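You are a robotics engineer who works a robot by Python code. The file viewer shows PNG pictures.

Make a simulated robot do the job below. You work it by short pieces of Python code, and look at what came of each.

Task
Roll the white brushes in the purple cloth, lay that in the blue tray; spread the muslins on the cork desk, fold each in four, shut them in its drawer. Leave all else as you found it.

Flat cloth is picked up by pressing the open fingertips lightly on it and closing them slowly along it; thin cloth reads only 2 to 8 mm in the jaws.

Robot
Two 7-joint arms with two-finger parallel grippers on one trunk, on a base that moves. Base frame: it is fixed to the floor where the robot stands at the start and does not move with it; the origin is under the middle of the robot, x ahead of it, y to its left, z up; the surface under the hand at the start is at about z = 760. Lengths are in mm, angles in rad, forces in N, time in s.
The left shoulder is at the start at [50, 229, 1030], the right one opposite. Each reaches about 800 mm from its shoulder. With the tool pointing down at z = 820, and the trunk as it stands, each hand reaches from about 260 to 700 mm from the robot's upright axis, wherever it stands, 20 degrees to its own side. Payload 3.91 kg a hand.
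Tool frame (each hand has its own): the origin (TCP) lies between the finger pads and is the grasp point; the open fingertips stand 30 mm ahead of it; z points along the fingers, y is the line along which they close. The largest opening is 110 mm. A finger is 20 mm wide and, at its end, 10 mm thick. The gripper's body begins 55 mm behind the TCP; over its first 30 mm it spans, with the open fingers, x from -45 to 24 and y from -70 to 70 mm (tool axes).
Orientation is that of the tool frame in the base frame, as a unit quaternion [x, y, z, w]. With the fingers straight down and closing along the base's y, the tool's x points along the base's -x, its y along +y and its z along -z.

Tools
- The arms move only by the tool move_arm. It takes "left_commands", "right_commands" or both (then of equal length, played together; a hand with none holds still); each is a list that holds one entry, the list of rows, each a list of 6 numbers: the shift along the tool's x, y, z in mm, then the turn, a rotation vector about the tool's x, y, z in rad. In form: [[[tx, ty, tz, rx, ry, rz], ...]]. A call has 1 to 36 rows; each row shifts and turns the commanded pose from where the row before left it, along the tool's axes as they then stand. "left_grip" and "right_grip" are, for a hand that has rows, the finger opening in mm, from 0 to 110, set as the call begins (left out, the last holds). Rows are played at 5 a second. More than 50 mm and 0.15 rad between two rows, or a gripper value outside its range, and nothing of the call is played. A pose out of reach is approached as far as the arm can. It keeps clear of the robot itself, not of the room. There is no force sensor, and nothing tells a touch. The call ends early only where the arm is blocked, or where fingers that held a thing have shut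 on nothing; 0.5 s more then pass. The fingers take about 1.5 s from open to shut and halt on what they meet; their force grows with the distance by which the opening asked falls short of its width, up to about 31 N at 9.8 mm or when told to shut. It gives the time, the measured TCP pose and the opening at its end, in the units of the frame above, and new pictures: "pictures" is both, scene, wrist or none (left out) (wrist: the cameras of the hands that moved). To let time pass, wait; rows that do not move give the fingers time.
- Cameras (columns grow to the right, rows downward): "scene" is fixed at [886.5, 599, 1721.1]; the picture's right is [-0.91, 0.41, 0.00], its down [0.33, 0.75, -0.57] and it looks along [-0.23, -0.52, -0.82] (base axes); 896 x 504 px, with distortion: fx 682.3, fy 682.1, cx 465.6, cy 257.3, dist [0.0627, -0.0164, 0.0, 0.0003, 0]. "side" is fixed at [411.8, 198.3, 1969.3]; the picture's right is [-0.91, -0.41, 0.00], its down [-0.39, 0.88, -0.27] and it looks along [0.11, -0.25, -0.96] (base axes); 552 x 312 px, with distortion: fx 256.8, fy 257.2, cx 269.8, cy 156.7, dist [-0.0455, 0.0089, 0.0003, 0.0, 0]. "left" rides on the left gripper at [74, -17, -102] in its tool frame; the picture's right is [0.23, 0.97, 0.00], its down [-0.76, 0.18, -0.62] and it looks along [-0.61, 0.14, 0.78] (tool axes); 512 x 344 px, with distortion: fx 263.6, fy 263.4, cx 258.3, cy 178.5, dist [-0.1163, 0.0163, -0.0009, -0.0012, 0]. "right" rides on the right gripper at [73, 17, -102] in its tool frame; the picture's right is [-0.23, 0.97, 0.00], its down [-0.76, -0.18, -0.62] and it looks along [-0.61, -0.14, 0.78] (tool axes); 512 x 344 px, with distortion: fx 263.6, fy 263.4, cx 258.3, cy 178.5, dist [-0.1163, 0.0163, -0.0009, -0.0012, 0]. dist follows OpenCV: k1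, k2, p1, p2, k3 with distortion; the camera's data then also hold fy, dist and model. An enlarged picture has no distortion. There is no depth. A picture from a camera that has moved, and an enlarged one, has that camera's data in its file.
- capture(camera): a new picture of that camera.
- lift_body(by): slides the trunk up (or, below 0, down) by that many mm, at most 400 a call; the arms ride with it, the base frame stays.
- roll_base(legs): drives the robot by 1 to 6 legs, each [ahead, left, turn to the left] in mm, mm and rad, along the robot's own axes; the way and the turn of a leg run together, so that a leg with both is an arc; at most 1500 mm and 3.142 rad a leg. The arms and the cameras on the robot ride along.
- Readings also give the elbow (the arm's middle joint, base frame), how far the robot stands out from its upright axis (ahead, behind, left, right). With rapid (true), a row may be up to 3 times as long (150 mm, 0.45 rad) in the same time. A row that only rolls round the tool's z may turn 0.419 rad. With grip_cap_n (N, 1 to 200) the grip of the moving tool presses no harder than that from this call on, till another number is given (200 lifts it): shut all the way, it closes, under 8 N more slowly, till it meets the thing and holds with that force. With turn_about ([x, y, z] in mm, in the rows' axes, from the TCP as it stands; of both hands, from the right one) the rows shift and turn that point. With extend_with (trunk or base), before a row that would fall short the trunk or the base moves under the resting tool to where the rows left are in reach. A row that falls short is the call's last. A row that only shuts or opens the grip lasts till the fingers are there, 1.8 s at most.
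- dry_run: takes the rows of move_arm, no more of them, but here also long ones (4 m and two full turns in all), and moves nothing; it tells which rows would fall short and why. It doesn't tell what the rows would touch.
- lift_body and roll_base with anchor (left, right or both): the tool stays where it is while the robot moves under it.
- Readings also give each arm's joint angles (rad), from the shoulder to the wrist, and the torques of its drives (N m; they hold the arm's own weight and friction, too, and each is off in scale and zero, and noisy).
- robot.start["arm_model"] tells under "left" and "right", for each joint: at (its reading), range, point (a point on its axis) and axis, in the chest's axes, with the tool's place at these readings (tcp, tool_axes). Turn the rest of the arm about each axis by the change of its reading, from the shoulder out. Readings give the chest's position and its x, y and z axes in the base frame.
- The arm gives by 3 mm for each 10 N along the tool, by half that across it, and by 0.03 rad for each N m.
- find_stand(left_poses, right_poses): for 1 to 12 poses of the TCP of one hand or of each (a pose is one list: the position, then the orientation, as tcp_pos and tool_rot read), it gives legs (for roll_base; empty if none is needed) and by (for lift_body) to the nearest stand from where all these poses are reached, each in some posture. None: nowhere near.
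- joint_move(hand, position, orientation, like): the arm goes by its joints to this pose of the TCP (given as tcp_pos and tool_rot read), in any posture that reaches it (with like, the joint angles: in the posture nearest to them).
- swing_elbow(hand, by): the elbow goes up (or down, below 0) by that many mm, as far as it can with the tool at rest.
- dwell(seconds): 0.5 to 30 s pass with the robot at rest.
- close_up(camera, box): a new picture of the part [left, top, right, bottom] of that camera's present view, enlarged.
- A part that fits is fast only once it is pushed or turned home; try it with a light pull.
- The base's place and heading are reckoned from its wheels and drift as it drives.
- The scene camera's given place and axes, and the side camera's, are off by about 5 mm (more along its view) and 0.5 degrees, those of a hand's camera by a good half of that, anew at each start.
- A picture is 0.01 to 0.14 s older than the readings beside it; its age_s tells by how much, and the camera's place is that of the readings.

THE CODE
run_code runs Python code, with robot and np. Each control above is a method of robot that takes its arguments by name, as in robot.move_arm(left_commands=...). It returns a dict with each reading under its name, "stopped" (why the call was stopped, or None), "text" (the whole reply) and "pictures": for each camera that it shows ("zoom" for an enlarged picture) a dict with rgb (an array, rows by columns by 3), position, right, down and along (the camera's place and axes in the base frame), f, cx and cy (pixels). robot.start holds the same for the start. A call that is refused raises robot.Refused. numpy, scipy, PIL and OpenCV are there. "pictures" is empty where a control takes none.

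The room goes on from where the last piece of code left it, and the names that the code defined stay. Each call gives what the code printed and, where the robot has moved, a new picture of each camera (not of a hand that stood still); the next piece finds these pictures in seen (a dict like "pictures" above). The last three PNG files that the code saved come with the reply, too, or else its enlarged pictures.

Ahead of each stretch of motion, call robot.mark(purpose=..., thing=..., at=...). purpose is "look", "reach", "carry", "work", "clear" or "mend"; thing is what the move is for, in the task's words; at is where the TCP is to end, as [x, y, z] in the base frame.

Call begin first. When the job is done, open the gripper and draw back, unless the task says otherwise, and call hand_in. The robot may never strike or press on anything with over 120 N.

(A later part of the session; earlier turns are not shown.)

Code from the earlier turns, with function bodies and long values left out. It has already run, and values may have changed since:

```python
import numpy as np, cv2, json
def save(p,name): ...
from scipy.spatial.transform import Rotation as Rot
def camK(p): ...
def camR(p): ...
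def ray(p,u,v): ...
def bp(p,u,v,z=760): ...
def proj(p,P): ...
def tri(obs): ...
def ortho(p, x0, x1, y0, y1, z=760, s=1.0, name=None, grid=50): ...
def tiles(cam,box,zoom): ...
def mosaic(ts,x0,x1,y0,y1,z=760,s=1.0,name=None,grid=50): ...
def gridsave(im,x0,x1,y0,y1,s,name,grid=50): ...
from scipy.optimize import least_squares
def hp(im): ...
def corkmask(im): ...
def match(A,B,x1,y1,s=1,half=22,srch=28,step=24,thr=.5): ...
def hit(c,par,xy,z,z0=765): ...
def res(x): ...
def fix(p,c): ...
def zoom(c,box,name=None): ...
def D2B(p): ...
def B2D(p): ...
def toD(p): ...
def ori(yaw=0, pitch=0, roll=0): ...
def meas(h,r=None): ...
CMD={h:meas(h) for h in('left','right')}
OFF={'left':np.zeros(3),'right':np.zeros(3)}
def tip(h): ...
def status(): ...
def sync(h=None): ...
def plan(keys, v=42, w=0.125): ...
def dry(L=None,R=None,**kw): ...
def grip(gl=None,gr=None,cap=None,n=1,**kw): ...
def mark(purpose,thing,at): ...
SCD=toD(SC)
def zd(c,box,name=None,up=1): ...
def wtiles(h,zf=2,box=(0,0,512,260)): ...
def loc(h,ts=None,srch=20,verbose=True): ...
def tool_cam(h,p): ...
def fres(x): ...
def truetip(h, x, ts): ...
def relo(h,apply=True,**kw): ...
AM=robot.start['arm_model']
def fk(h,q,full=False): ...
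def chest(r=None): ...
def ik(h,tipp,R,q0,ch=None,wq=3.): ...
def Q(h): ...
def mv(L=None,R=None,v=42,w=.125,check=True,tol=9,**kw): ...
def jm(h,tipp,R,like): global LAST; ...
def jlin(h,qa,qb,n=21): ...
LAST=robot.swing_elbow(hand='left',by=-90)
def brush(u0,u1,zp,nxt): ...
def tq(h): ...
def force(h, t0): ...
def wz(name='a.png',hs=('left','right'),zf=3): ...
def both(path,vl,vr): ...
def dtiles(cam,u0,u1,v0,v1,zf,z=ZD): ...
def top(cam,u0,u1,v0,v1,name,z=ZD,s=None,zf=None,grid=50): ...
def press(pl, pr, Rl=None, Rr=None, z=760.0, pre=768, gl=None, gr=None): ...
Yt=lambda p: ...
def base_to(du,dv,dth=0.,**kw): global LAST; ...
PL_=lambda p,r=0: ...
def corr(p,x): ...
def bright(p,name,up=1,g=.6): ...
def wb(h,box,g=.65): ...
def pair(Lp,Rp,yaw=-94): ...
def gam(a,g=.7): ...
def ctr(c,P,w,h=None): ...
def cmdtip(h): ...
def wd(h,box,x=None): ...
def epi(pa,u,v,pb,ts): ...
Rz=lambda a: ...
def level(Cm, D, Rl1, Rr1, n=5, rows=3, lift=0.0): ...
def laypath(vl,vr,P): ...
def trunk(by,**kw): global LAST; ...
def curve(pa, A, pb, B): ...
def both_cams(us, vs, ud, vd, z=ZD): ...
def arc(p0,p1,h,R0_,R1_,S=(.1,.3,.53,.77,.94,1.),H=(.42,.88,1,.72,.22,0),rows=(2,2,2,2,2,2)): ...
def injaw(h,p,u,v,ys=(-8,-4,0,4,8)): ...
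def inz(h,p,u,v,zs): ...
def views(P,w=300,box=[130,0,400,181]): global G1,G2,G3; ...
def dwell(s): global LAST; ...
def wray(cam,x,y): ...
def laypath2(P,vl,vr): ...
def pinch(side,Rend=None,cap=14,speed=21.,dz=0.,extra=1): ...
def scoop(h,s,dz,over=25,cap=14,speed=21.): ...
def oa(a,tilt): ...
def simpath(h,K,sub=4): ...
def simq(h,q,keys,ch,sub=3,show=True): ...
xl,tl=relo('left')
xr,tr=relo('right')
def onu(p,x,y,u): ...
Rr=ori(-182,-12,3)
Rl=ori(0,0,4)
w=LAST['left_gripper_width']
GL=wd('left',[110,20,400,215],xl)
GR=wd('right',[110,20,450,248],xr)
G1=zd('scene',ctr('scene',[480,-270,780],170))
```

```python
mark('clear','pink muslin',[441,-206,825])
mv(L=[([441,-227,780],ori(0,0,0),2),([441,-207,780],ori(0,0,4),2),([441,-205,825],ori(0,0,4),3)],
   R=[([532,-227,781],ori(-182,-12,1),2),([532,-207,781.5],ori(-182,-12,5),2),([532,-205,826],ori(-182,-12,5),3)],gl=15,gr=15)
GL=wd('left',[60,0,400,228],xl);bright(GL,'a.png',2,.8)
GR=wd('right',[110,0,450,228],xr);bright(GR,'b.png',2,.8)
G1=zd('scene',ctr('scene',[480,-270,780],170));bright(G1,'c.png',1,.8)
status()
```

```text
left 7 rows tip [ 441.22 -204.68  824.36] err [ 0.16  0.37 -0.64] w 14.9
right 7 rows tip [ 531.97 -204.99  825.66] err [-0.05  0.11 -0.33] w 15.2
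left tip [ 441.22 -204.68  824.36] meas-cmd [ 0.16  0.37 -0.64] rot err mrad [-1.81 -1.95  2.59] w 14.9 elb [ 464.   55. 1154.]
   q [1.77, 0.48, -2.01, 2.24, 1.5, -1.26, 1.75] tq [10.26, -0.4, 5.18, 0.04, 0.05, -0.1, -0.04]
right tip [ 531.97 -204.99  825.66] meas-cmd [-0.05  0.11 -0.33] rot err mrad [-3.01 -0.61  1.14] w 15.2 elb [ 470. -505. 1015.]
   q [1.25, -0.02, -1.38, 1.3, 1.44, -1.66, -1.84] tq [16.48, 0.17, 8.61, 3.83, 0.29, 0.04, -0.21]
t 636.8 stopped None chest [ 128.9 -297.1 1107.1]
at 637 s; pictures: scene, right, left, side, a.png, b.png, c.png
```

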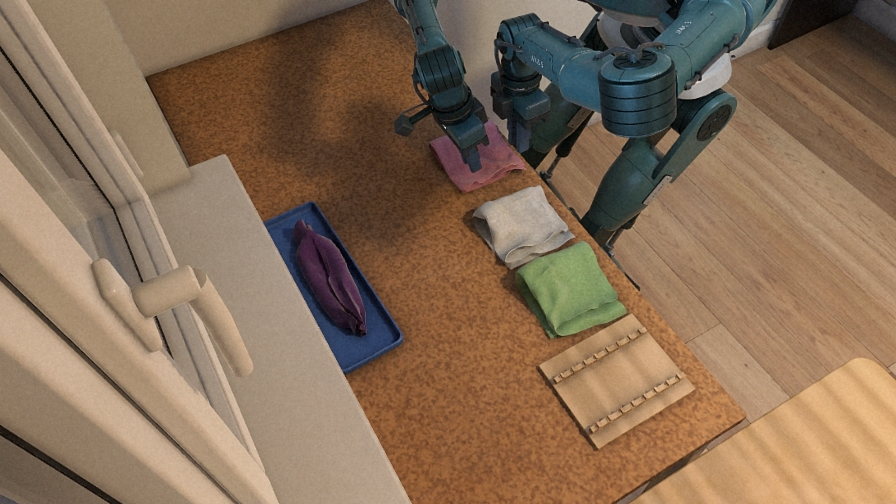

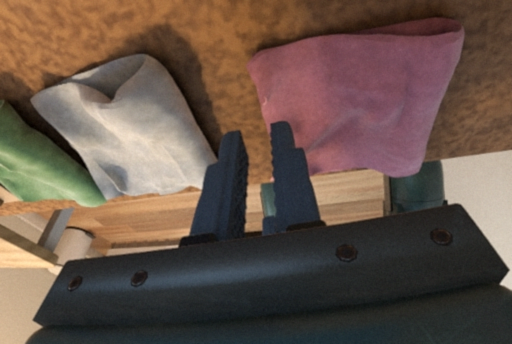

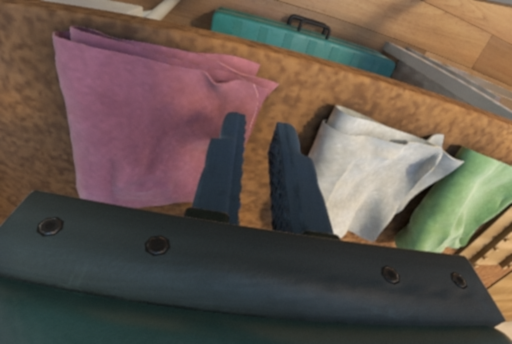

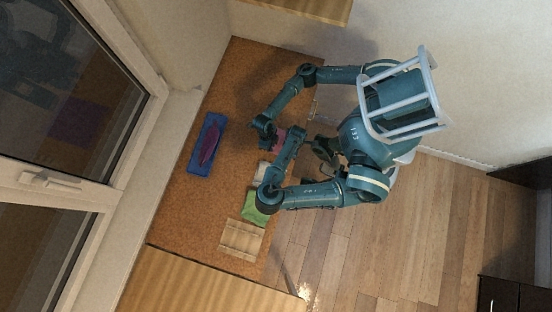

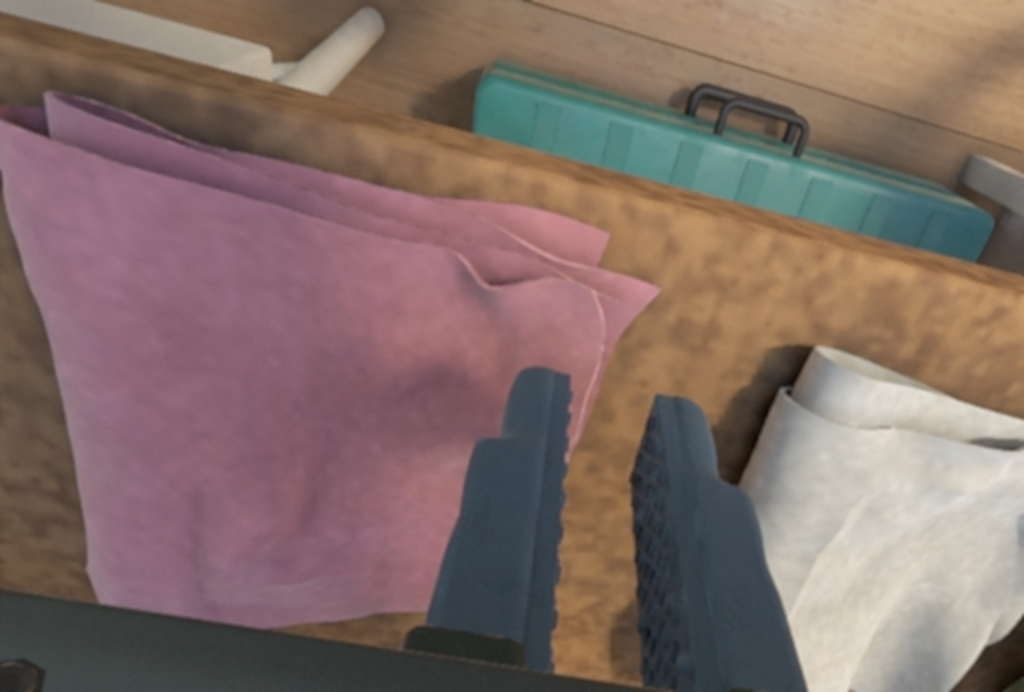

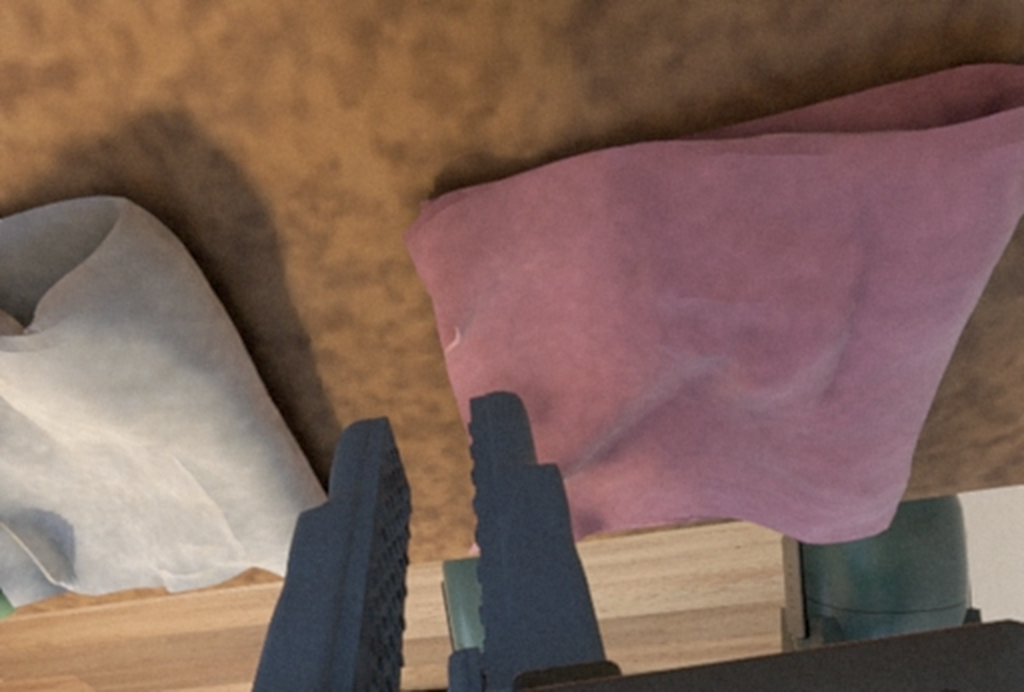

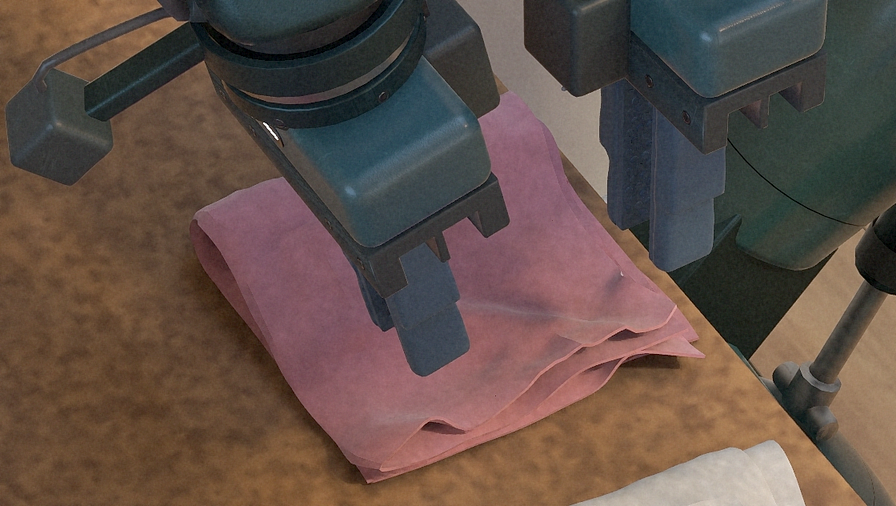

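```python
G1=zd('scene',[560,20,800,260]);bright(G1,'a.png',1,.7)
# hip cap seen from two base places (104.5 mm apart in v)
A=dict(SCD);B=dict(SCD);B['position']=np.array(SCD['position'])+[0,104.5,0]
for n,pa,pb in(('hip cap',(757,157),(714,122)),('knee',(672,225),(634,187))):
    print(n,tri([(A,*pa),(B,*pb)]),'base v -193')
c0,Rc0=chest();c1=np.array([128,-80,1107.])
for pit in(42,55):
    Rg=ori(-270,pit,0);zt=Rg.apply([0,0,1]);tg=np.array([383,-525,681])+14*zt
    print('pitch',pit,tg)
    q=simq('right',Q('right'),[(cmdtip('right'),CMD['right'][1],c0),(cmdtip('right'),CMD['right'][1],c1),([430,-420,850],ori(-235,15,0),c1),(tg-60*zt,Rg,c1),(tg,Rg,c1),(tg-[150,0,0],Rg,c1),(tg-[300,0,0],Rg,c1)],Rc0)
for p,R_ in(([480,-320,762],ori(-180,0,0)),([500,-140,762],ori(-180,0,0)),([510,20,762],ori(-180,0,0)),([300,-700,648],ori(-180,0,0)),([300,-480,648],ori(-180,0,0)),([200,-480,648],ori(-180,0,0)),([300,-380,830],ori(-180,0,0)),([200,-400,830],ori(-180,0,0))):
    q_,e,el=ik('right',p,R_,Q('right'),(c1,Rc0));print(p,q_.round(2),round(e,1),el.round())
```

```text
hip cap (array([100.57,  33.04, 828.2 ]), [array([-0.7,  0.8]), array([ 0.8, -0.8])]) base v -193
knee (array([265.86,  37.09, 750.2 ]), [array([-0.4,  0.4]), array([ 0.4, -0.4])]) base v -193
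pitch 42 [ 392.37 -525.    670.6 ]
right [ 532. -205.  826.] [ 128.  -80. 1107.] [ 1.2   0.62 -1.3   1.75  1.51 -1.69 -2.03] 0.0 [ 418. -479. 1015.]
right [ 430 -420  850] [ 128.  -80. 1107.] [ 1.05  1.68 -1.29  2.48  1.22 -1.2  -1.33] 0.0 [ 157. -620. 1120.]
right [ 352. -525.  715.] [ 128.  -80. 1107.] [ 1.59  2.2  -2.55  2.17 -0.03 -0.2  -0.5 ] 1.2 [  -4. -564. 1087.]
right [ 392. -525.  671.] [ 128.  -80. 1107.] [ 1.32  1.69 -2.55  2.01 -0.89 -0.5   0.7 ] 0.0 [ 140. -619. 1097.]
right [ 242. -525.  671.] [ 128.  -80. 1107.] [ 0.81  1.71 -2.55  2.01 -1.4  -0.91  1.1 ] 0.0 [ 134. -618. 1116.]
right [  92. -525.  671.] [ 128.  -80. 1107.] [ 0.17  1.34 -2.55  1.77 -1.39 -1.59  1.23] 0.0 [ 165. -609. 1024.]
pitch 55 [ 394.47 -525.    672.97]
right [ 532. -205.  826.] [ 128.  -80. 1107.] [ 1.2   0.62 -1.3   1.75  1.51 -1.69 -2.03] 0.0 [ 418. -479. 1015.]
right [ 430 -420  850] [ 128.  -80. 1107.] [ 1.05  1.68 -1.29  2.48  1.22 -1.2  -1.33] 0.0 [ 157. -620. 1120.]
right [ 345. -525.  707.] [ 128.  -80. 1107.] [ 1.82  2.55 -2.55  2.07 -1.14  0.2   0.36] 29.3 [ -68. -489. 1029.]
right [ 394. -525.  673.] [ 128.  -80. 1107.] [ 2.05  2.55 -2.55  1.98 -1.55  0.38  0.74] 58.6 [ -44. -489.  976.]
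right [ 244. -525.  673.] [ 128.  -80. 1107.] [ 1.59  2.55 -2.55  1.96 -0.21  0.35 -0.57] 63.6 [ -80. -488. 1086.]
right [  94. -525.  673.] [ 128.  -80. 1107.] [ 1.33  2.55 -2.55  1.77  0.04  0.69 -0.82] 112.4 [ -77. -488. 1150.]
[480, -320, 762] [ 1.09  1.05 -1.46  2.11  1.2  -1.43 -2.09] 0.1 [ 322. -572. 1030.]
[500, -140, 762] [ 1.14  0.46 -1.51  1.89  1.17 -1.56 -1.75] 0.0 [ 432. -435.  989.]
[510, 20, 762] [ 1.19 -0.05 -1.55  1.42  1.19 -1.55 -1.69] 0.0 [ 461. -279.  992.]
[300, -700, 648] [-0.58  1.8  -0.71  1.65  1.56 -0.26 -2.98] 42.9 [ 212. -616. 1146.]
[300, -480, 648] [ 0.79  1.61 -1.85  2.15  0.82 -0.73 -2.27] 0.1 [ 170. -620. 1097.]
[200, -480, 648] [ 0.7   1.73 -2.08  2.25  0.36 -0.58 -1.97] 0.2 [ 139. -618. 1126.]
[300, -380, 830] [ 1.21  1.67 -1.6   2.49  1.39 -1.34 -2.33] 61.4 [ 157. -620. 1110.]
[200, -400, 830] [ 0.99  2.26 -1.79  2.49  1.45 -0.9  -2.98] 101.6 [  15. -559. 1203.]
at 637 s; pictures: a.png
```

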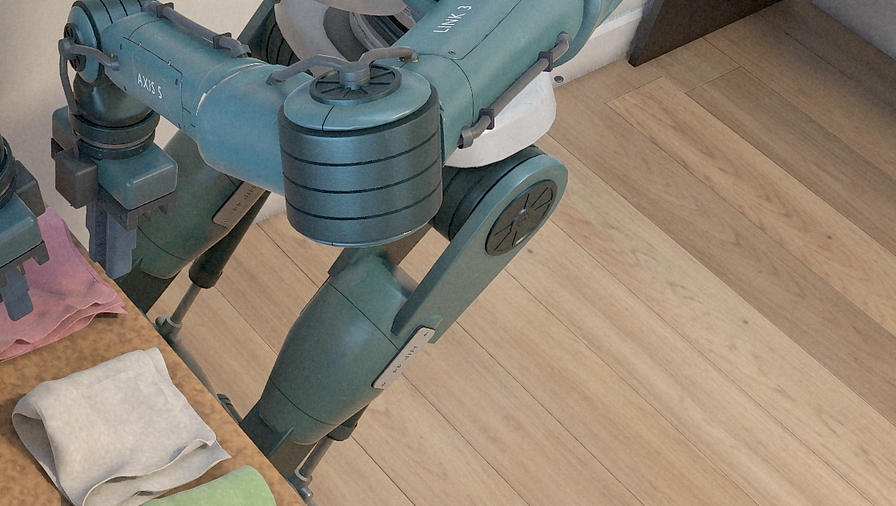

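```python
Rv=ori(-180,0,0)
for cu,cz in((40,1107),(40,1200),(-10,1150)):
    c1=np.array([cu,-45,cz*1.]);print('== stand',c1)
    pit=48;Rg=ori(-270,pit,0);zt=Rg.apply([0,0,1]);tg=np.array([383,-520,681])+14*zt
    q=simq('right',Q('right'),[(cmdtip('right'),CMD['right'][1],c0),(cmdtip('right'),CMD['right'][1],c1),([420,-430,840],ori(-235,22,0),c1),(tg-60*zt,Rg,c1),(tg,Rg,c1),(tg-[150,0,0],Rg,c1),(tg-[290,0,0],Rg,c1),
       (tg-[290,0,0]-50*zt,Rg,c1),([300,-450,830],ori(-220,15,0),c1),([484,-320,820],Rv,c1),([484,-320,762],Rv,c1),([470,-340,915],Rv,c1),([310,-530,830],Rv,c1),([310,-660,650],Rv,c1),([330,-560,800],Rv,c1),([510,20,820],Rv,c1),([510,20,762],Rv,c1),([500,0,920],Rv,c1),([330,-350,880],Rv,c1),([310,-490,650],Rv,c1)],Rc0)
```

```text
== stand [  40.  -45. 1107.]
right [ 532. -205.  826.] [  40.  -45. 1107.] [ 1.27  0.53 -1.3   1.34  1.5  -1.71 -2.34] 0.0 [ 350. -419. 1029.]
right [ 420 -430  840] [  40.  -45. 1107.] [ 1.03  1.6  -1.28  2.22  1.18 -1.05 -1.48] 0.0 [  90. -585. 1107.]
right [ 349. -520.  712.] [  40.  -45. 1107.] [ 1.58  1.85 -2.55  1.98 -0.84 -0.28  0.57] 0.7 [   6. -575. 1090.]
right [ 393. -520.  672.] [  40.  -45. 1107.] [ 1.41  1.49 -2.55  1.8  -0.98 -0.49  0.98] 0.0 [ 113. -584. 1085.]
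right [ 243. -520.  672.] [  40.  -45. 1107.] [ 1.08  1.71 -2.55  1.92 -1.41 -0.73  1.17] 0.0 [  43. -583. 1108.]
right [ 103. -520.  672.] [  40.  -45. 1107.] [ 0.51  1.53 -2.55  1.81 -1.48 -1.32  1.29] 0.0 [  77. -584. 1079.]
right [  66. -520.  705.] [  40.  -45. 1107.] [ 0.39  1.59 -2.55  1.84 -1.56 -1.42  1.3 ] 0.0 [  66. -585. 1097.]
right [ 300 -450  830] [  40.  -45. 1107.] [-0.37  2.55 -0.7   2.43 -0.27 -0.13  0.07] 0.6 [ 187. -461. 1334.]
right [ 484 -320  820] [  40.  -45. 1107.] [-0.95  2.55  0.42  1.8   2.05 -0.78 -2.46] 0.1 [ 306. -446. 1243.]
right [ 484 -320  762] [  40.  -45. 1107.] [-1.13  2.55  0.45  1.74  1.93 -0.71 -2.4 ] 0.0 [ 327. -446. 1202.]
right [ 470 -340  915] [  40.  -45. 1107.] [-0.71  2.39  0.47  1.87  2.08 -1.06 -2.52] 0.0 [ 247. -484. 1271.]
right [ 310 -530  830] [  40.  -45. 1107.] [ 0.01  2.1  -0.67  2.05  1.86 -0.8  -2.98] 0.1 [  94. -549. 1253.]
right [ 310 -660  650] [  40.  -45. 1107.] [ 1.66  1.49 -2.55  1.5   1.47 -0.67 -2.98] 49.2 [ 118. -584. 1094.]
right [ 330 -560  800] [  40.  -45. 1107.] [ 0.48  1.78 -0.94  1.89  1.61 -1.09 -2.98] 2.9 [  68. -581. 1156.]
right [510  20 820] [  40.  -45. 1107.] [ 1.17 -0.05 -1.22  1.22  1.06 -1.75 -2.  ] 0.1 [ 373. -246.  992.]
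right [510  20 762] [  40.  -45. 1107.] [ 1.09 -0.06 -1.28  1.15  1.   -1.64 -2.04] 0.0 [ 362. -243.  969.]
right [500   0 920] [  40.  -45. 1107.] [ 1.3  -0.01 -1.1   1.36  1.18 -1.95 -1.93] 0.0 [ 387. -260. 1033.]
right [ 330 -350  880] [  40.  -45. 1107.] [ 0.94  1.42 -0.95  2.39  1.51 -1.63 -2.22] 0.1 [ 137. -580. 1080.]
right [ 310 -490  650] [  40.  -45. 1107.] [ 0.54  1.48 -1.33  1.86  1.2  -0.86 -2.65] 0.0 [ 109. -582. 1069.]
== stand [  40.  -45. 1200.]
right [ 532. -205.  826.] [  40.  -45. 1200.] [ 1.15  0.48 -1.38  1.22  1.42 -1.54 -2.43] 0.0 [ 344. -405. 1086.]
right [ 420 -430  840] [  40.  -45. 1200.] [ 0.81  1.49 -1.36  2.09  0.92 -0.85 -1.36] 0.1 [ 116. -583. 1172.]
right [ 349. -520.  712.] [  40.  -45. 1200.] [ 0.32  1.42 -1.59  1.68 -1.18 -0.58  1.1 ] 0.2 [ 100. -579. 1138.]
right [ 393. -520.  672.] [  40.  -45. 1200.] [ 0.37  1.25 -1.56  1.46 -1.2  -0.49  1.13] 0.0 [ 122. -564. 1093.]
right [ 243. -520.  672.] [  40.  -45. 1200.] [ 0.12  1.35 -1.71  1.58 -1.36 -0.88  1.27] 0.0 [  88. -573. 1113.]
right [ 103. -520.  672.] [  40.  -45. 1200.] [-0.14  1.27 -1.84  1.47 -1.44 -1.25  1.36] 0.0 [  60. -564. 1090.]
right [  66. -520.  705.] [  40.  -45. 1200.] [-0.21  1.32 -1.88  1.54 -1.46 -1.37  1.35] 0.0 [  54. -570. 1107.]
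right [ 300 -450  830] [  40.  -45. 1200.] [-0.84  2.42 -0.49  2.29 -0.43 -0.4   0.24] 0.1 [ 263. -490. 1338.]
right [ 484 -320  820] [  40.  -45. 1200.] [-1.13  2.55  0.38  1.77  1.9  -0.6  -2.38] 24.9 [ 327. -447. 1294.]
right [ 484 -320  762] [  40.  -45. 1200.] [-1.13  2.55  0.28  1.82  1.85 -0.46 -2.34] 70.3 [ 326. -449. 1293.]
right [ 470 -340  915] [  40.  -45. 1200.] [-0.91  2.48  0.38  1.85  2.01 -0.79 -2.48] 0.0 [ 290. -464. 1337.]
right [ 310 -530  830] [  40.  -45. 1200.] [-0.55  2.06 -0.43  1.94  1.76 -0.49 -2.87] 0.0 [ 168. -553. 1310.]
right [ 310 -660  650] [  40.  -45. 1200.] [ 1.08  1.27 -2.25  1.26  1.57 -0.42 -2.98] 52.4 [ 169. -568. 1139.]
right [ 330 -560  800] [  40.  -45. 1200.] [ 1.81  1.61 -2.41  1.75  1.44 -0.98 -2.97] 0.0 [  86. -585. 1186.]
right [510  20 820] [  40.  -45. 1200.] [ 1.43 -0.09 -1.94  1.09  1.6  -1.19 -1.96] 0.1 [ 389. -234. 1148.]
right [510  20 762] [  40.  -45. 1200.] [ 1.3  -0.15 -1.99  0.93  1.57 -1.12 -2.02] 0.0 [ 378. -217. 1111.]
right [500   0 920] [  40.  -45. 1200.] [ 1.62  0.04 -1.85  1.34  1.69 -1.32 -1.88] 0.0 [ 396. -274. 1211.]
right [ 330 -350  880] [  40.  -45. 1200.] [ 1.71  1.37 -2.14  2.32  1.29 -1.24 -2.16] 0.0 [ 160. -576. 1201.]
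right [ 310 -490  650] [  40.  -45. 1200.] [ 1.19  1.17 -2.35  1.58  1.24 -0.47 -2.49] 0.1 [ 199. -557. 1138.]
== stand [ -10.  -45. 1150.]
right [ 532. -205.  826.] [ -10.  -45. 1150.] [ 1.26  0.36 -1.34  0.96  1.45 -1.63 -2.55] 0.0 [ 319. -371. 1065.]
right [ 420 -430  840] [ -10.  -45. 1150.] [ 0.95  1.41 -1.26  2.01  1.11 -1.03 -1.5 ] 0.0 [  89. -579. 1116.]
right [ 349. -520.  712.] [ -10.  -45. 1150.] [ 0.48  1.51 -1.56  1.79 -0.94 -0.43  0.88] 0.3 [  48. -583. 1115.]
right [ 393. -520.  672.] [ -10.  -45. 1150.] [ 0.52  1.33 -1.54  1.57 -0.93 -0.36  0.88] 0.0 [  77. -572. 1069.]
right [ 243. -520.  672.] [ -10.  -45. 1150.] [ 0.28  1.49 -1.7   1.76 -1.27 -0.73  1.17] 0.0 [  39. -583. 1108.]
right [ 103. -520.  672.] [ -10.  -45. 1150.] [ 0.04  1.47 -1.89  1.73 -1.43 -1.14  1.28] 0.0 [  26. -581. 1100.]
right [  66. -520.  705.] [ -10.  -45. 1150.] [-0.02  1.53 -1.95  1.8  -1.48 -1.25  1.29] 0.0 [  22. -584. 1121.]
right [ 300 -450  830] [ -10.  -45. 1150.] [-0.66  2.55 -0.47  2.26 -0.38 -0.17  0.31] 0.2 [ 201. -459. 1337.]
right [ 484 -320  820] [ -10.  -45. 1150.] [-1.13  2.55  0.52  1.6  -1.11  0.8   0.61] 17.5 [ 277. -445. 1246.]
right [ 484 -320  762] [ -10.  -45. 1150.] [-1.13  2.55  0.4   1.67 -1.14  0.62  0.63] 55.3 [ 277. -447. 1244.]
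right [ 470 -340  915] [ -10.  -45. 1150.] [-0.92  2.49  0.51  1.65 -1.02  0.99  0.53] 0.0 [ 244. -459. 1289.]
right [ 310 -530  830] [ -10.  -45. 1150.] [-0.42  2.01 -0.28  1.88 -1.31  0.78  0.21] 0.1 [ 100. -559. 1258.]
right [ 310 -660  650] [ -10.  -45. 1150.] [-1.13  1.9  -0.    1.39 -0.95  0.46 -0.35] 66.0 [ 129. -570. 1174.]
right [ 330 -560  800] [ -10.  -45. 1150.] [-0.76  2.21 -0.25  1.69 -0.87  0.54 -0.12] 0.0 [ 170. -529. 1267.]
right [510  20 820] [ -10.  -45. 1150.] [-1.13  2.55  0.93  1.95 -1.38  0.79  1.19] 227.0 [ 278. -440. 1252.]
right [510  20 762] [ -10.  -45. 1150.] [-1.13  2.55  0.83  1.98 -1.43  0.69  1.2 ] 252.8 [ 278. -441. 1250.]
right [500   0 920] [ -10.  -45. 1150.] [-1.13  2.55  1.11  1.9  -1.3   1.    1.17] 175.9 [ 278. -439. 1255.]
right [ 330 -350  880] [ -10.  -45. 1150.] [-1.01  1.94  0.74  2.2  -1.59  1.21  0.9 ] 0.0 [ 144. -561. 1203.]
right [ 310 -490  650] [ -10.  -45. 1150.] [-1.13  2.11  0.    1.8  -1.58  0.33  0.57] 58.2 [ 183. -544. 1199.]
at 637 s; pictures: none, as the robot has not moved
```

```python
def swing(h,q0,tipp,R,dz,ch):
    c,Rc=ch;P=Rc.T@(np.array(tipp,float)-OFF[h]-R.apply([0,0,30])-c);Rt=Rc.T@R.as_matrix();rg=np.array(AM[h]['range'])
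    el=lambda q:Rc@fk(h,q,True)[2][3]+c
    z1=el(q0)[2]+dz
    def f(q):
        p,r=fk(h,q);return np.r_[p-P,300*Rot.from_matrix(r@Rt.T).as_rotvec(),.3*(el(q)[2]-z1),.1*(q-q0)]
    q=least_squares(f,q0,bounds=(rg[:,0]+.02,rg[:,1]-.02)).x;print('swing',q.round(2),el(q).round());return q
Rv=ori(-360,0,0)
for cu,cz,dz in((40,1200,-110),(20,1200,-80)):
    c1=np.array([cu,-45,cz*1.]);print('== stand',c1)
    pit=50;Rg=ori(-270,pit,0);zt=Rg.apply([0,0,1]);tg=np.array([383,-515,681])+14*zt
    p0,R00=cmdtip('right'),CMD['right'][1]
    q=simq('right',Q('right'),[(p0,R00,c0),(p0,R00,c1)],Rc0);q=swing('right',q,p0,R00,dz,(c1,Rc0))
    q=simq('right',q,[(p0,R00,c1),([420,-430,835],ori(-235,22,0),c1),(tg-60*zt,Rg,c1),(tg,Rg,c1),(tg-[150,0,0],Rg,c1),(tg-[290,0,0],Rg,c1),
       (tg-[290,0,0]-50*zt,Rg,c1),([200,-500,800],ori(-300,25,0),c1),([484,-320,820],Rv,c1),([484,-320,762],Rv,c1),([470,-340,915],Rv,c1),([310,-530,830],Rv,c1),([310,-660,650],ori(-360,0,-10),c1),([330,-560,800],Rv,c1),([510,20,820],Rv,c1),([510,20,762],Rv,c1),([500,0,920],Rv,c1),([330,-350,880],Rv,c1),([310,-490,650],Rv,c1),([200,-490,650],Rv,c1)],Rc0)
```

```text
== stand [  40.  -45. 1200.]
right [ 532. -205.  826.] [  40.  -45. 1200.] [ 1.15  0.48 -1.38  1.22  1.42 -1.54 -2.43] 0.0 [ 344. -405. 1086.]
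swing [ 0.72  0.16 -0.45  1.22  0.58 -1.99 -2.72] [ 301. -320.  980.]
right [ 420 -430  835] [  40.  -45. 1200.] [-0.1   0.33  0.36  2.08  0.45 -1.69 -2.33] 0.0 [  74. -381.  908.]
right [ 348. -515.  711.] [  40.  -45. 1200.] [-0.33  0.    0.85  1.68  1.04 -0.97 -2.74] 0.0 [  -3. -288.  903.]
right [ 394. -515.  672.] [  40.  -45. 1200.] [-0.2   0.04  0.8   1.46  1.   -0.88 -2.81] 0.0 [  39. -301.  894.]
right [ 244. -515.  672.] [  40.  -45. 1200.] [-0.71  0.14  0.67  1.59  1.56 -0.68 -2.98] 3.9 [-102. -328.  958.]
right [ 104. -515.  672.] [  40.  -45. 1200.] [-0.91  0.01  0.84  1.68  1.57 -0.83 -2.98] 57.3 [-151. -289.  999.]
right [  65. -515.  704.] [  40.  -45. 1200.] [-0.93 -0.08  1.    1.75  1.57 -1.   -2.98] 62.5 [-157. -264. 1006.]
right [ 200 -500  800] [  40.  -45. 1200.] [-0.74  0.06  0.94  2.22  0.9  -1.39 -1.73] 0.0 [-115. -307.  965.]
right [ 484 -320  820] [  40.  -45. 1200.] [ 0.43 -0.25  0.37  1.68 -0.4  -1.99 -0.45] 0.1 [ 230. -209.  933.]
right [ 484 -320  762] [  40.  -45. 1200.] [ 0.37 -0.24  0.4   1.56 -0.37 -1.82 -0.42] 0.0 [ 215. -210.  925.]
right [ 470 -340  915] [  40.  -45. 1200.] [ 0.67 -0.38  0.63  1.76 -0.75 -1.99 -0.77] 43.2 [ 282. -174.  982.]
right [ 310 -530  830] [  40.  -45. 1200.] [ 0.59 -0.14  1.21  1.94 -0.65 -1.97 -1.44] 0.0 [ 264. -255.  946.]
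right [ 310 -660  650] [  40.  -45. 1200.] [ 0.46  0.16  1.36  1.13 -0.47 -1.24 -1.27] 0.0 [ 223. -346.  931.]
right [ 330 -560  800] [  40.  -45. 1200.] [ 0.61 -0.06  1.24  1.75 -0.62 -1.86 -1.39] 0.0 [ 268. -278.  949.]
right [510  20 820] [  40.  -45. 1200.] [ 0.64 -0.38 -0.51  1.09  0.03 -1.82  0.62] 0.1 [ 272. -154.  983.]
right [510  20 762] [  40.  -45. 1200.] [ 0.62 -0.37 -0.52  0.93  0.03 -1.64  0.61] 0.0 [ 267. -156.  978.]
right [500   0 920] [  40.  -45. 1200.] [ 0.94 -0.1  -0.9   1.35  0.71 -1.99  1.01] 0.1 [ 342. -233. 1030.]
right [ 330 -350  880] [  40.  -45. 1200.] [ 0.46  1.33 -0.79  2.32  1.2  -1.49  0.89] 0.1 [ 131. -574. 1128.]
right [ 310 -490  650] [  40.  -45. 1200.] [ 0.16  1.21 -1.    1.58  1.07 -0.82  0.4 ] 0.0 [ 111. -560. 1080.]
right [ 200 -490  650] [  40.  -45. 1200.] [-0.09  1.4  -1.07  1.78  0.83 -0.55  0.71] 0.0 [  83. -577. 1130.]
== stand [  20.  -45. 1200.]
right [ 532. -205.  826.] [  20.  -45. 1200.] [ 1.17  0.42 -1.38  1.09  1.43 -1.54 -2.49] 0.0 [ 333. -388. 1089.]
swing [ 0.84  0.22 -0.64  1.09  0.78 -1.88 -2.66] [ 303. -337. 1009.]
right [ 420 -430  835] [  20.  -45. 1200.] [-0.1   0.57  0.19  2.02  0.6  -1.57 -2.11] 0.0 [  56. -445.  940.]
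right [ 348. -515.  711.] [  20.  -45. 1200.] [-0.44  0.19  0.63  1.65  1.11 -0.76 -2.56] 0.1 [ -50. -342.  920.]
right [ 394. -515.  672.] [  20.  -45. 1200.] [-0.27  0.21  0.56  1.43  1.09 -0.69 -2.63] 0.0 [  -1. -349.  906.]
right [ 244. -515.  672.] [  20.  -45. 1200.] [-0.61  0.09  0.74  1.57  1.44 -0.76 -2.97] 0.0 [ -99. -313.  939.]
right [ 104. -515.  672.] [  20.  -45. 1200.] [-0.89  0.03  0.81  1.68  1.57 -0.8  -2.98] 48.9 [-166. -295.  995.]
right [  65. -515.  704.] [  20.  -45. 1200.] [-0.92 -0.06  0.96  1.75  1.57 -0.96 -2.98] 53.7 [-175. -269. 1003.]
right [ 200 -500  800] [  20.  -45. 1200.] [-0.7   0.1   0.91  2.21  0.85 -1.4  -1.68] 0.0 [-123. -318.  957.]
right [ 484 -320  820] [  20.  -45. 1200.] [ 0.46 -0.16  0.3   1.6  -0.3  -1.99 -0.34] 0.0 [ 220. -234.  934.]
right [ 484 -320  762] [  20.  -45. 1200.] [ 0.41 -0.16  0.32  1.48 -0.27 -1.81 -0.32] 0.0 [ 205. -234.  926.]
right [ 470 -340  915] [  20.  -45. 1200.] [ 0.74 -0.38  0.65  1.68 -0.78 -1.99 -0.76] 32.3 [ 276. -175.  995.]
right [ 310 -530  830] [  20.  -45. 1200.] [ 0.59 -0.12  1.16  1.89 -0.64 -1.96 -1.37] 0.0 [ 245. -258.  947.]
right [ 310 -660  650] [  20.  -45. 1200.] [ 0.47  0.18  1.3   1.07 -0.48 -1.23 -1.21] 0.0 [ 207. -353.  935.]
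right [ 330 -560  800] [  20.  -45. 1200.] [ 0.61 -0.05  1.19  1.69 -0.61 -1.85 -1.32] 0.0 [ 250. -283.  950.]
right [510  20 820] [  20.  -45. 1200.] [ 0.72 -0.38 -0.5   0.97  0.08 -1.77  0.61] 0.2 [ 269. -154.  998.]
right [510  20 762] [  20.  -45. 1200.] [ 0.71 -0.38 -0.52  0.79  0.08 -1.58  0.61] 0.0 [ 266. -154.  996.]
right [500   0 920] [  20.  -45. 1200.] [ 0.94 -0.16 -0.81  1.25  0.6  -1.99  0.9 ] 0.1 [ 320. -216. 1031.]
right [ 330 -350  880] [  20.  -45. 1200.] [ 0.42  1.24 -0.69  2.26  1.18 -1.58  0.84] 0.1 [ 120. -565. 1104.]
right [ 310 -490  650] [  20.  -45. 1200.] [ 0.13  1.15 -0.86  1.52  1.06 -0.9   0.33] 0.0 [  91. -552. 1061.]
right [ 200 -490  650] [  20.  -45. 1200.] [-0.16  1.36 -0.92  1.75  0.9  -0.62  0.61] 0.0 [  59. -575. 1118.]
at 637 s; pictures: none, as the robot has not moved
```

```python
for cu,cz,dz,yw in((30,1200,0,-270),(30,1200,-35,-270),(30,1200,-55,-450)):
    c1=np.array([cu,-45,cz*1.]);print('== stand',c1,dz,yw)
    pit=50;Rg=ori(yw,pit,0);zt=Rg.apply([0,0,1]);tg=np.array([383,-515,681])+14*zt
    p0,R00=cmdtip('right'),CMD['right'][1]
    q=simq('right',Q('right'),[(p0,R00,c0),(p0,R00,c1)],Rc0,show=False);q=swing('right',q,p0,R00,dz,(c1,Rc0))
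    q=simq('right',q,[(p0,R00,c1),([470,-380,835],ori((yw-182)/2,5,0),c1),([370,-490,790],ori(yw,35,0),c1),(tg-50*zt,Rg,c1),(tg,Rg,c1),(tg-[150,0,0],Rg,c1),(tg-[290,0,0],Rg,c1),
       (tg-[290,0,0]-40*zt,Rg,c1),([120,-540,775],ori(yw,25,0),c1),([330,-480,800],ori((yw-360)/2,5,0),c1),([484,-320,820],Rv,c1),([484,-320,762],Rv,c1),([470,-340,915],Rv,c1),([310,-530,830],Rv,c1),([310,-660,650],ori(-360,0,-10),c1),([330,-560,800],Rv,c1),([510,20,820],Rv,c1),([510,20,762],Rv,c1),([500,0,920],Rv,c1),([330,-350,880],Rv,c1),([310,-490,650],Rv,c1),([200,-490,650],Rv,c1)],Rc0,sub=5)
```

```text
== stand [  30.  -45. 1200.] 0 -270
swing [ 1.16  0.45 -1.38  1.15  1.43 -1.54 -2.46] [ 338. -397. 1088.]
right [ 470 -380  835] [  30.  -45. 1200.] [ 1.    1.09 -1.31  1.75  1.21 -1.3  -1.68] 0.0 [ 208. -543. 1117.]
right [ 370 -490  790] [  30.  -45. 1200.] [ 0.66  1.62 -1.58  2.    0.1  -0.38 -0.11] 0.2 [  74. -585. 1195.]
right [ 355. -515.  704.] [  30.  -45. 1200.] [ 0.42  1.37 -1.68  1.63 -1.19 -0.62  1.12] 0.0 [ 101. -575. 1124.]
right [ 394. -515.  672.] [  30.  -45. 1200.] [ 0.45  1.23 -1.66  1.45 -1.2  -0.55  1.16] 0.0 [ 122. -561. 1089.]
right [ 244. -515.  672.] [  30.  -45. 1200.] [ 0.2   1.32 -1.79  1.57 -1.34 -0.92  1.26] 0.0 [  85. -571. 1107.]
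right [ 104. -515.  672.] [  30.  -45. 1200.] [-0.06  1.25 -1.92  1.47 -1.41 -1.29  1.35] 0.0 [  56. -562. 1084.]
right [  73. -515.  698.] [  30.  -45. 1200.] [-0.12  1.29 -1.95  1.53 -1.44 -1.38  1.34] 0.0 [  50. -567. 1097.]
right [ 120 -540  775] [  30.  -45. 1200.] [ 0.02  1.86 -1.72  2.03 -1.35 -0.58  1.23] 0.0 [  66. -578. 1268.]
right [ 330 -480  800] [  30.  -45. 1200.] [-0.98  2.46 -0.32  1.99  0.34 -0.04  1.26] 0.0 [ 279. -480. 1315.]
right [ 484 -320  820] [  30.  -45. 1200.] [-1.13  2.55  0.39  1.75  1.93 -0.61  0.73] 29.4 [ 317. -447. 1294.]
right [ 484 -320  762] [  30.  -45. 1200.] [-1.13  2.55  0.29  1.8   1.88 -0.47  0.76] 74.3 [ 316. -449. 1293.]
right [ 470 -340  915] [  30.  -45. 1200.] [-0.94  2.47  0.41  1.81  2.01 -0.82  0.65] 0.0 [ 284. -464. 1332.]
right [ 310 -530  830] [  30.  -45. 1200.] [-0.54  2.02 -0.38  1.92  1.74 -0.56  0.28] 0.0 [ 153. -559. 1300.]
right [ 310 -660  650] [  30.  -45. 1200.] [-1.13  1.76  0.    1.52  1.43 -0.39  0.26] 87.0 [ 131. -580. 1207.]
right [ 330 -560  800] [  30.  -45. 1200.] [-0.8   1.98 -0.18  1.72  1.87 -0.55  0.11] 0.0 [ 171. -562. 1270.]
right [510  20 820] [  30.  -45. 1200.] [-1.13  2.55  0.85  2.04  1.68 -0.71  1.27] 235.4 [ 318. -441. 1301.]
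right [510  20 762] [  30.  -45. 1200.] [-1.13  2.55  0.75  2.05  1.63 -0.62  1.28] 265.8 [ 318. -442. 1299.]
right [500   0 920] [  30.  -45. 1200.] [-1.13  2.55  1.02  2.    1.77 -0.9   1.25] 176.0 [ 318. -439. 1304.]
right [ 330 -350  880] [  30.  -45. 1200.] [-0.89  2.03  0.36  2.29  1.39 -0.95  1.04] 0.0 [ 195. -552. 1276.]
right [ 310 -490  650] [  30.  -45. 1200.] [-1.13  1.87  0.    1.84  1.25 -0.38  0.66] 89.4 [ 161. -573. 1221.]
right [ 200 -490  650] [  30.  -45. 1200.] [-0.63  1.19 -0.31  1.77  0.87 -0.77  0.41] 0.0 [  14. -559. 1091.]
== stand [  30.  -45. 1200.] -35 -270
swing [ 1.01  0.4  -1.1   1.15  1.21 -1.68 -2.5 ] [ 326. -385. 1053.]
right [ 470 -380  835] [  30.  -45. 1200.] [ 0.7   1.02 -0.91  1.75  1.09 -1.46 -1.76] 0.0 [ 194. -532. 1072.]
right [ 370 -490  790] [  30.  -45. 1200.] [ 0.22  1.62 -1.16  2.    0.06 -0.38 -0.05] 0.2 [  79. -585. 1199.]
right [ 355. -515.  704.] [  30.  -45. 1200.] [ 0.02  1.36 -1.22  1.63 -1.22 -0.54  1.06] 0.0 [  79. -574. 1117.]
right [ 394. -515.  672.] [  30.  -45. 1200.] [ 0.1   1.21 -1.19  1.45 -1.26 -0.43  1.07] 0.0 [  91. -559. 1075.]
right [ 244. -515.  672.] [  30.  -45. 1200.] [-0.18  1.32 -1.33  1.57 -1.42 -0.83  1.24] 0.0 [  58. -570. 1106.]
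right [ 104. -515.  672.] [  30.  -45. 1200.] [-0.41  1.26 -1.46  1.47 -1.53 -1.18  1.34] 0.0 [  27. -563. 1095.]
right [  73. -515.  698.] [  30.  -45. 1200.] [-0.48  1.3  -1.49  1.53 -1.54 -1.28  1.33] 0.0 [  24. -568. 1109.]
right [ 120 -540  775] [  30.  -45. 1200.] [-0.42  1.86 -1.38  2.03 -1.31 -0.7   1.29] 0.0 [ 102. -578. 1262.]
right [ 330 -480  800] [  30.  -45. 1200.] [-0.99  2.47 -0.32  1.99  0.04 -0.04  1.56] 0.0 [ 281. -478. 1315.]
right [ 484 -320  820] [  30.  -45. 1200.] [-1.13  2.55  0.39  1.75  1.93 -0.61  0.73] 29.4 [ 317. -447. 1294.]
right [ 484 -320  762] [  30.  -45. 1200.] [-1.13  2.55  0.29  1.8   1.88 -0.47  0.76] 74.3 [ 316. -449. 1293.]
right [ 470 -340  915] [  30.  -45. 1200.] [-0.94  2.47  0.41  1.81  2.01 -0.82  0.65] 0.0 [ 284. -464. 1332.]
right [ 310 -530  830] [  30.  -45. 1200.] [-0.54  2.02 -0.38  1.92  1.74 -0.56  0.28] 0.0 [ 153. -559. 1300.]
right [ 310 -660  650] [  30.  -45. 1200.] [-1.13  1.76  0.    1.52  1.43 -0.39  0.26] 87.0 [ 131. -580. 1207.]
right [ 330 -560  800] [  30.  -45. 1200.] [-0.8   1.98 -0.18  1.72  1.87 -0.55  0.11] 0.0 [ 171. -562. 1270.]
right [510  20 820] [  30.  -45. 1200.] [-1.13  2.55  0.85  2.04  1.68 -0.71  1.27] 235.4 [ 318. -441. 1301.]
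right [510  20 762] [  30.  -45. 1200.] [-1.13  2.55  0.75  2.05  1.63 -0.62  1.28] 265.8 [ 318. -442. 1299.]
right [500   0 920] [  30.  -45. 1200.] [-1.13  2.55  1.02  2.    1.77 -0.9   1.25] 176.0 [ 318. -439. 1304.]
right [ 330 -350  880] [  30.  -45. 1200.] [-0.89  2.03  0.36  2.29  1.39 -0.95  1.04] 0.0 [ 195. -552. 1276.]
right [ 310 -490  650] [  30.  -45. 1200.] [-1.13  1.87  0.    1.84  1.25 -0.38  0.66] 89.4 [ 161. -573. 1221.]
right [ 200 -490  650] [  30.  -45. 1200.] [-0.63  1.19 -0.31  1.77  0.87 -0.77  0.41] 0.0 [  14. -559. 1091.]
== stand [  30.  -45. 1200.] -55 -450
swing [ 0.93  0.36 -0.93  1.15  1.06 -1.76 -2.54] [ 318. -373. 1033.]
right [ 470 -380  835] [  30.  -45. 1200.] [ 0.36  0.68 -0.3   1.75  0.74 -1.78 -0.43] 0.0 [ 175. -468.  978.]
right [ 370 -490  790] [  30.  -45. 1200.] [-0.18  0.02  0.78  2.    0.55 -1.42  0.86] 0.0 [  35. -294.  893.]
right [ 355. -515.  704.] [  30.  -45. 1200.] [-0.23 -0.03  0.9   1.63  0.97 -1.02  0.36] 0.0 [  16. -279.  895.]
right [ 394. -515.  672.] [  30.  -45. 1200.] [-0.13  0.    0.86  1.45  0.94 -0.93  0.3 ] 0.0 [  49. -291.  891.]
right [ 244. -515.  672.] [  30.  -45. 1200.] [-0.42 -0.09  1.03  1.57  1.25 -1.04  0.07] 0.0 [ -41. -262.  912.]
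right [ 104. -515.  672.] [  30.  -45. 1200.] [-0.61 -0.13  1.2   1.47  1.51 -1.2  -0.21] 0.0 [ -96. -250.  942.]
right [  73. -515.  698.] [  30.  -45. 1200.] [-0.68 -0.15  1.24  1.53  1.57 -1.26 -0.2 ] 0.0 [-114. -243.  956.]
right [ 120 -540  775] [  30.  -45. 1200.] [-0.74 -0.    1.14  2.03  1.03 -1.4   0.58] 0.0 [-128. -288.  966.]
right [ 330 -480  800] [  30.  -45. 1200.] [-0.25  0.54  0.39  1.99  0.63 -1.79  0.68] 0.0 [  26. -441.  942.]
right [ 484 -320  820] [  30.  -45. 1200.] [ 0.44  0.43 -0.31  1.64  0.55 -1.92  0.31] 0.0 [ 210. -402.  951.]
right [ 484 -320  762] [  30.  -45. 1200.] [ 0.38  0.41 -0.34  1.52  0.51 -1.76  0.28] 0.0 [ 198. -396.  941.]
right [ 470 -340  915] [  30.  -45. 1200.] [ 0.65  0.73 -0.5   1.81  0.97 -1.99  0.56] 0.0 [ 228. -478. 1021.]
right [ 310 -530  830] [  30.  -45. 1200.] [-0.51  1.04  0.39  1.92  1.08 -1.56  0.1 ] 0.0 [  13. -545. 1060.]
right [ 310 -660  650] [  30.  -45. 1200.] [-0.11  0.86 -0.04  1.1   0.79 -1.09 -0.3 ] 0.0 [  70. -510.  997.]
right [ 330 -560  800] [  30.  -45. 1200.] [-0.35  1.02  0.25  1.72  1.04 -1.51 -0.02] 0.0 [  35. -541. 1045.]
right [510  20 820] [  30.  -45. 1200.] [ 0.77 -0.26 -0.74  1.03  0.34 -1.77  0.76] 0.1 [ 294. -185.  998.]
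right [510  20 762] [  30.  -45. 1200.] [ 0.74 -0.28 -0.76  0.87  0.32 -1.59  0.73] 0.0 [ 286. -180.  992.]
right [500   0 920] [  30.  -45. 1200.] [ 0.94 -0.13 -0.86  1.3   0.66 -1.99  0.95] 0.1 [ 331. -226. 1030.]
right [ 330 -350  880] [  30.  -45. 1200.] [ 0.39  1.27 -0.69  2.29  1.18 -1.55  0.86] 0.0 [ 124. -569. 1111.]
right [ 310 -490  650] [  30.  -45. 1200.] [ 0.1   1.17 -0.87  1.55  1.06 -0.87  0.35] 0.0 [  97. -555. 1067.]
right [ 200 -490  650] [  30.  -45. 1200.] [-0.18  1.37 -0.93  1.77  0.87 -0.6   0.64] 0.0 [  68. -576. 1123.]
at 637 s; pictures: none, as the robot has not moved
```

```python
status()
ps=robot.capture(camera='side')['pictures']['side']
from PIL import Image
Image.fromarray(ps['rgb']).resize((1104,624)).save('a.png')
pc=robot.capture(camera='scene')['pictures']['scene']
Image.fromarray(pc['rgb']).save('b.png')
```

```text
left tip [ 441.22 -204.68  824.36] meas-cmd [ 0.16  0.37 -0.64] rot err mrad [-1.81 -1.95  2.59] w 14.9 elb [ 464.   55. 1154.]
   q [1.77, 0.48, -2.01, 2.24, 1.5, -1.26, 1.75] tq [10.26, -0.4, 5.18, 0.04, 0.05, -0.1, -0.04]
right tip [ 531.97 -204.99  825.66] meas-cmd [-0.05  0.11 -0.33] rot err mrad [-3.01 -0.61  1.14] w 15.2 elb [ 470. -505. 1015.]
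   q [1.25, -0.02, -1.38, 1.3, 1.44, -1.66, -1.84] tq [16.48, 0.17, 8.61, 3.83, 0.29, 0.04, -0.21]
t 636.8 stopped None chest [ 128.9 -297.1 1107.1]
at 637 s; pictures: a.png, b.png
```

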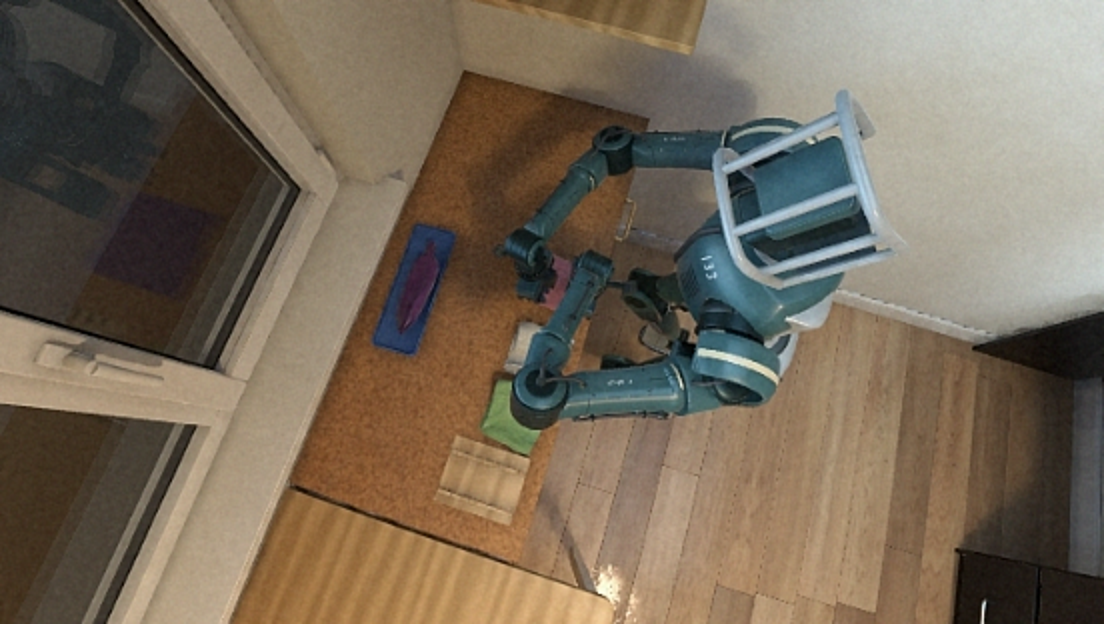

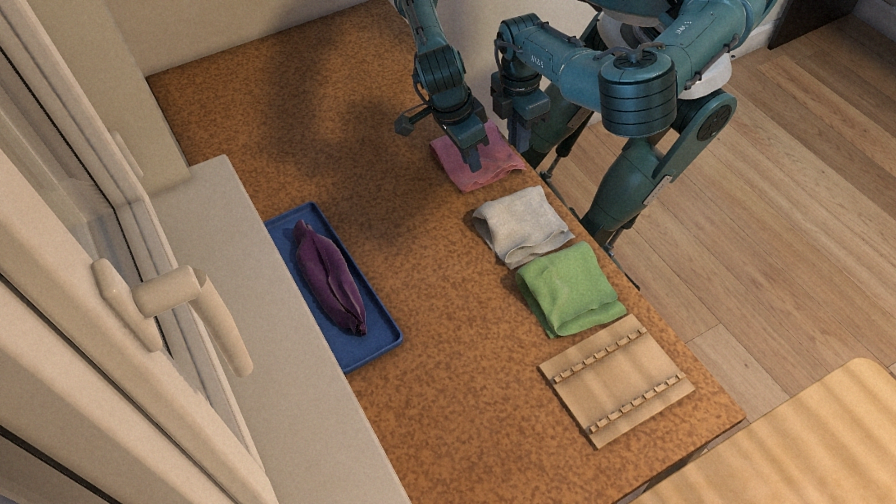

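```python
c0,Rc0=chest();print(c0,Rc0.round(3))
c1=np.array([30,-45,1200.])
cm=c0+[0,0,93]
q=simq('right',Q('right'),[(cmdtip('right'),CMD['right'][1],c0),(cmdtip('right'),CMD['right'][1],cm),(cmdtip('right'),CMD['right'][1],c1)],Rc0,sub=6)
q=swing('right',q,cmdtip('right'),CMD['right'][1],-55,(c1,Rc0))
Rh=ori(-450,50,0);tg=np.array([394,-515,672.]);zt=Rh.apply([0,0,1])
print(zt,Rh.apply([1,0,0]),Rh.apply([0,1,0]))
Rv=ori(-360,0,0)
K=[(cmdtip('right'),CMD['right'][1]),((470,-380,835),ori(-316,5,0)),((370,-490,790),ori(-450,35,0)),(tg-50*zt,Rh),(tg,Rh),(tg+[-290,0,0],Rh),(tg+[-290,0,0]-40*zt,Rh),((120,-540,775),ori(-450,25,0)),((330,-480,800),ori(-400,0,0)),((484,-320,762),Rv)]
q=simq('right',q,[(np.array(p,float),r,c1) for p,r in K],Rc0,sub=5)
print('left')
ql=simq('left',Q('left'),[(cmdtip('left'),CMD['left'][1],c0),((441,-55,857),ori(0,0,0),c0)],Rc0,sub=6)
print(LAST['text'])
```

```text
[ 128.9 -297.1 1107.1] [[ 1.    0.02  0.  ]
 [-0.02  1.    0.  ]
 [-0.   -0.    1.  ]]
right [ 532. -205.  826.] [ 129. -297. 1200.] [ 1.12 -0.05 -1.47  1.17  1.34 -1.5  -1.94] 0.0 [ 454. -498. 1068.]
right [ 532. -205.  826.] [  30.  -45. 1200.] [ 1.17  0.45 -1.39  1.15  1.44 -1.53 -2.46] 0.0 [ 339. -397. 1090.]
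swing [ 0.94  0.36 -0.95  1.15  1.08 -1.75 -2.53] [ 319. -375. 1035.]
[ 0.77  0.   -0.64] [-0.  1. -0.] [0.64 0.   0.77]
right [ 470. -380.  835.] [  30.  -45. 1200.] [ 0.37  0.72 -0.33  1.75  0.78 -1.76 -0.41] 0.0 [ 176. -475.  985.]
right [ 370. -490.  790.] [  30.  -45. 1200.] [-0.21  0.06  0.75  2.    0.57 -1.4   0.91] 0.0 [  24. -305.  895.]
right [ 356. -515.  704.] [  30.  -45. 1200.] [-0.27 -0.    0.86  1.63  1.   -0.98  0.39] 0.0 [   6. -288.  898.]
right [ 394. -515.  672.] [  30.  -45. 1200.] [-0.16  0.03  0.82  1.44  0.97 -0.9   0.33] 0.0 [  41. -298.  892.]
right [ 104. -515.  672.] [  30.  -45. 1200.] [-0.64 -0.12  1.16  1.47  1.54 -1.17 -0.21] 0.0 [-102. -253.  946.]
right [  73. -515.  698.] [  30.  -45. 1200.] [-0.71 -0.14  1.21  1.53  1.6  -1.23 -0.2 ] 0.0 [-120. -246.  960.]
right [ 120. -540.  775.] [  30.  -45. 1200.] [-0.78  0.01  1.11  2.03  1.05 -1.36  0.6 ] 0.0 [-136. -293.  974.]
right [ 330. -480.  800.] [  30.  -45. 1200.] [-0.21  0.64  0.3   1.94  0.69 -1.83  0.67] 0.0 [  40. -464.  956.]
right [ 484. -320.  762.] [  30.  -45. 1200.] [ 0.39  0.43 -0.36  1.52  0.52 -1.75  0.29] 0.0 [ 199. -399.  943.]
left
left [441 -55 857] [ 129. -297. 1107.] [ 1.95  1.18 -2.13  2.42  1.51 -1.33  1.22] 0.0 [ 315.  209. 1146.]
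time_s: 636.8
left_tcp_pos: [454.1, -159.0, 851.0]
left_tool_rot: [-0.058, 0.998, 0.034, -0.001]
left_gripper_width: 14.9
left_joint angles: [1.766, 0.485, -2.014, 2.244, 1.499, -1.258, 1.754]
left_joint torques: [10.26, -0.4, 5.18, 0.04, 0.05, -0.1, -0.04]
left_elbow: [455.0, 107.1, 1153.9]
right_tcp_pos: [562.1, -148.3, 852.2]
right_tool_rot: [0.993, 0.044, -0.107, -0.034]
right_gripper_width: 15.2
right_joint angles: [1.255, -0.024, -1.377, 1.299, 1.436, -1.655, -1.843]
right_joint torques: [16.48, 0.17, 8.61, 3.83, 0.29, 0.04, -0.21]
right_elbow: [524.0, -449.0, 1015.0]
left joints allow a turn about the tool's z of: [4.712, -1.222]
right joints allow a turn about the tool's z of: [2.793, -1.047]
trunk travel left (down, up): [-328.0, 175.0]
robot x, y, heading: [160.2, -281.0, 0.092]
stands out: [530.0, 300.0, 430.0, 300.0]
chest position: [161.7, -280.6, 1107.1]
chest axes: [[0.9955, 0.0947, -0.0001], [-0.0947, 0.9955, -0.0001], [0.0001, 0.0001, 1.0]]
at 637 s; pictures: none, as the robot has not moved
```

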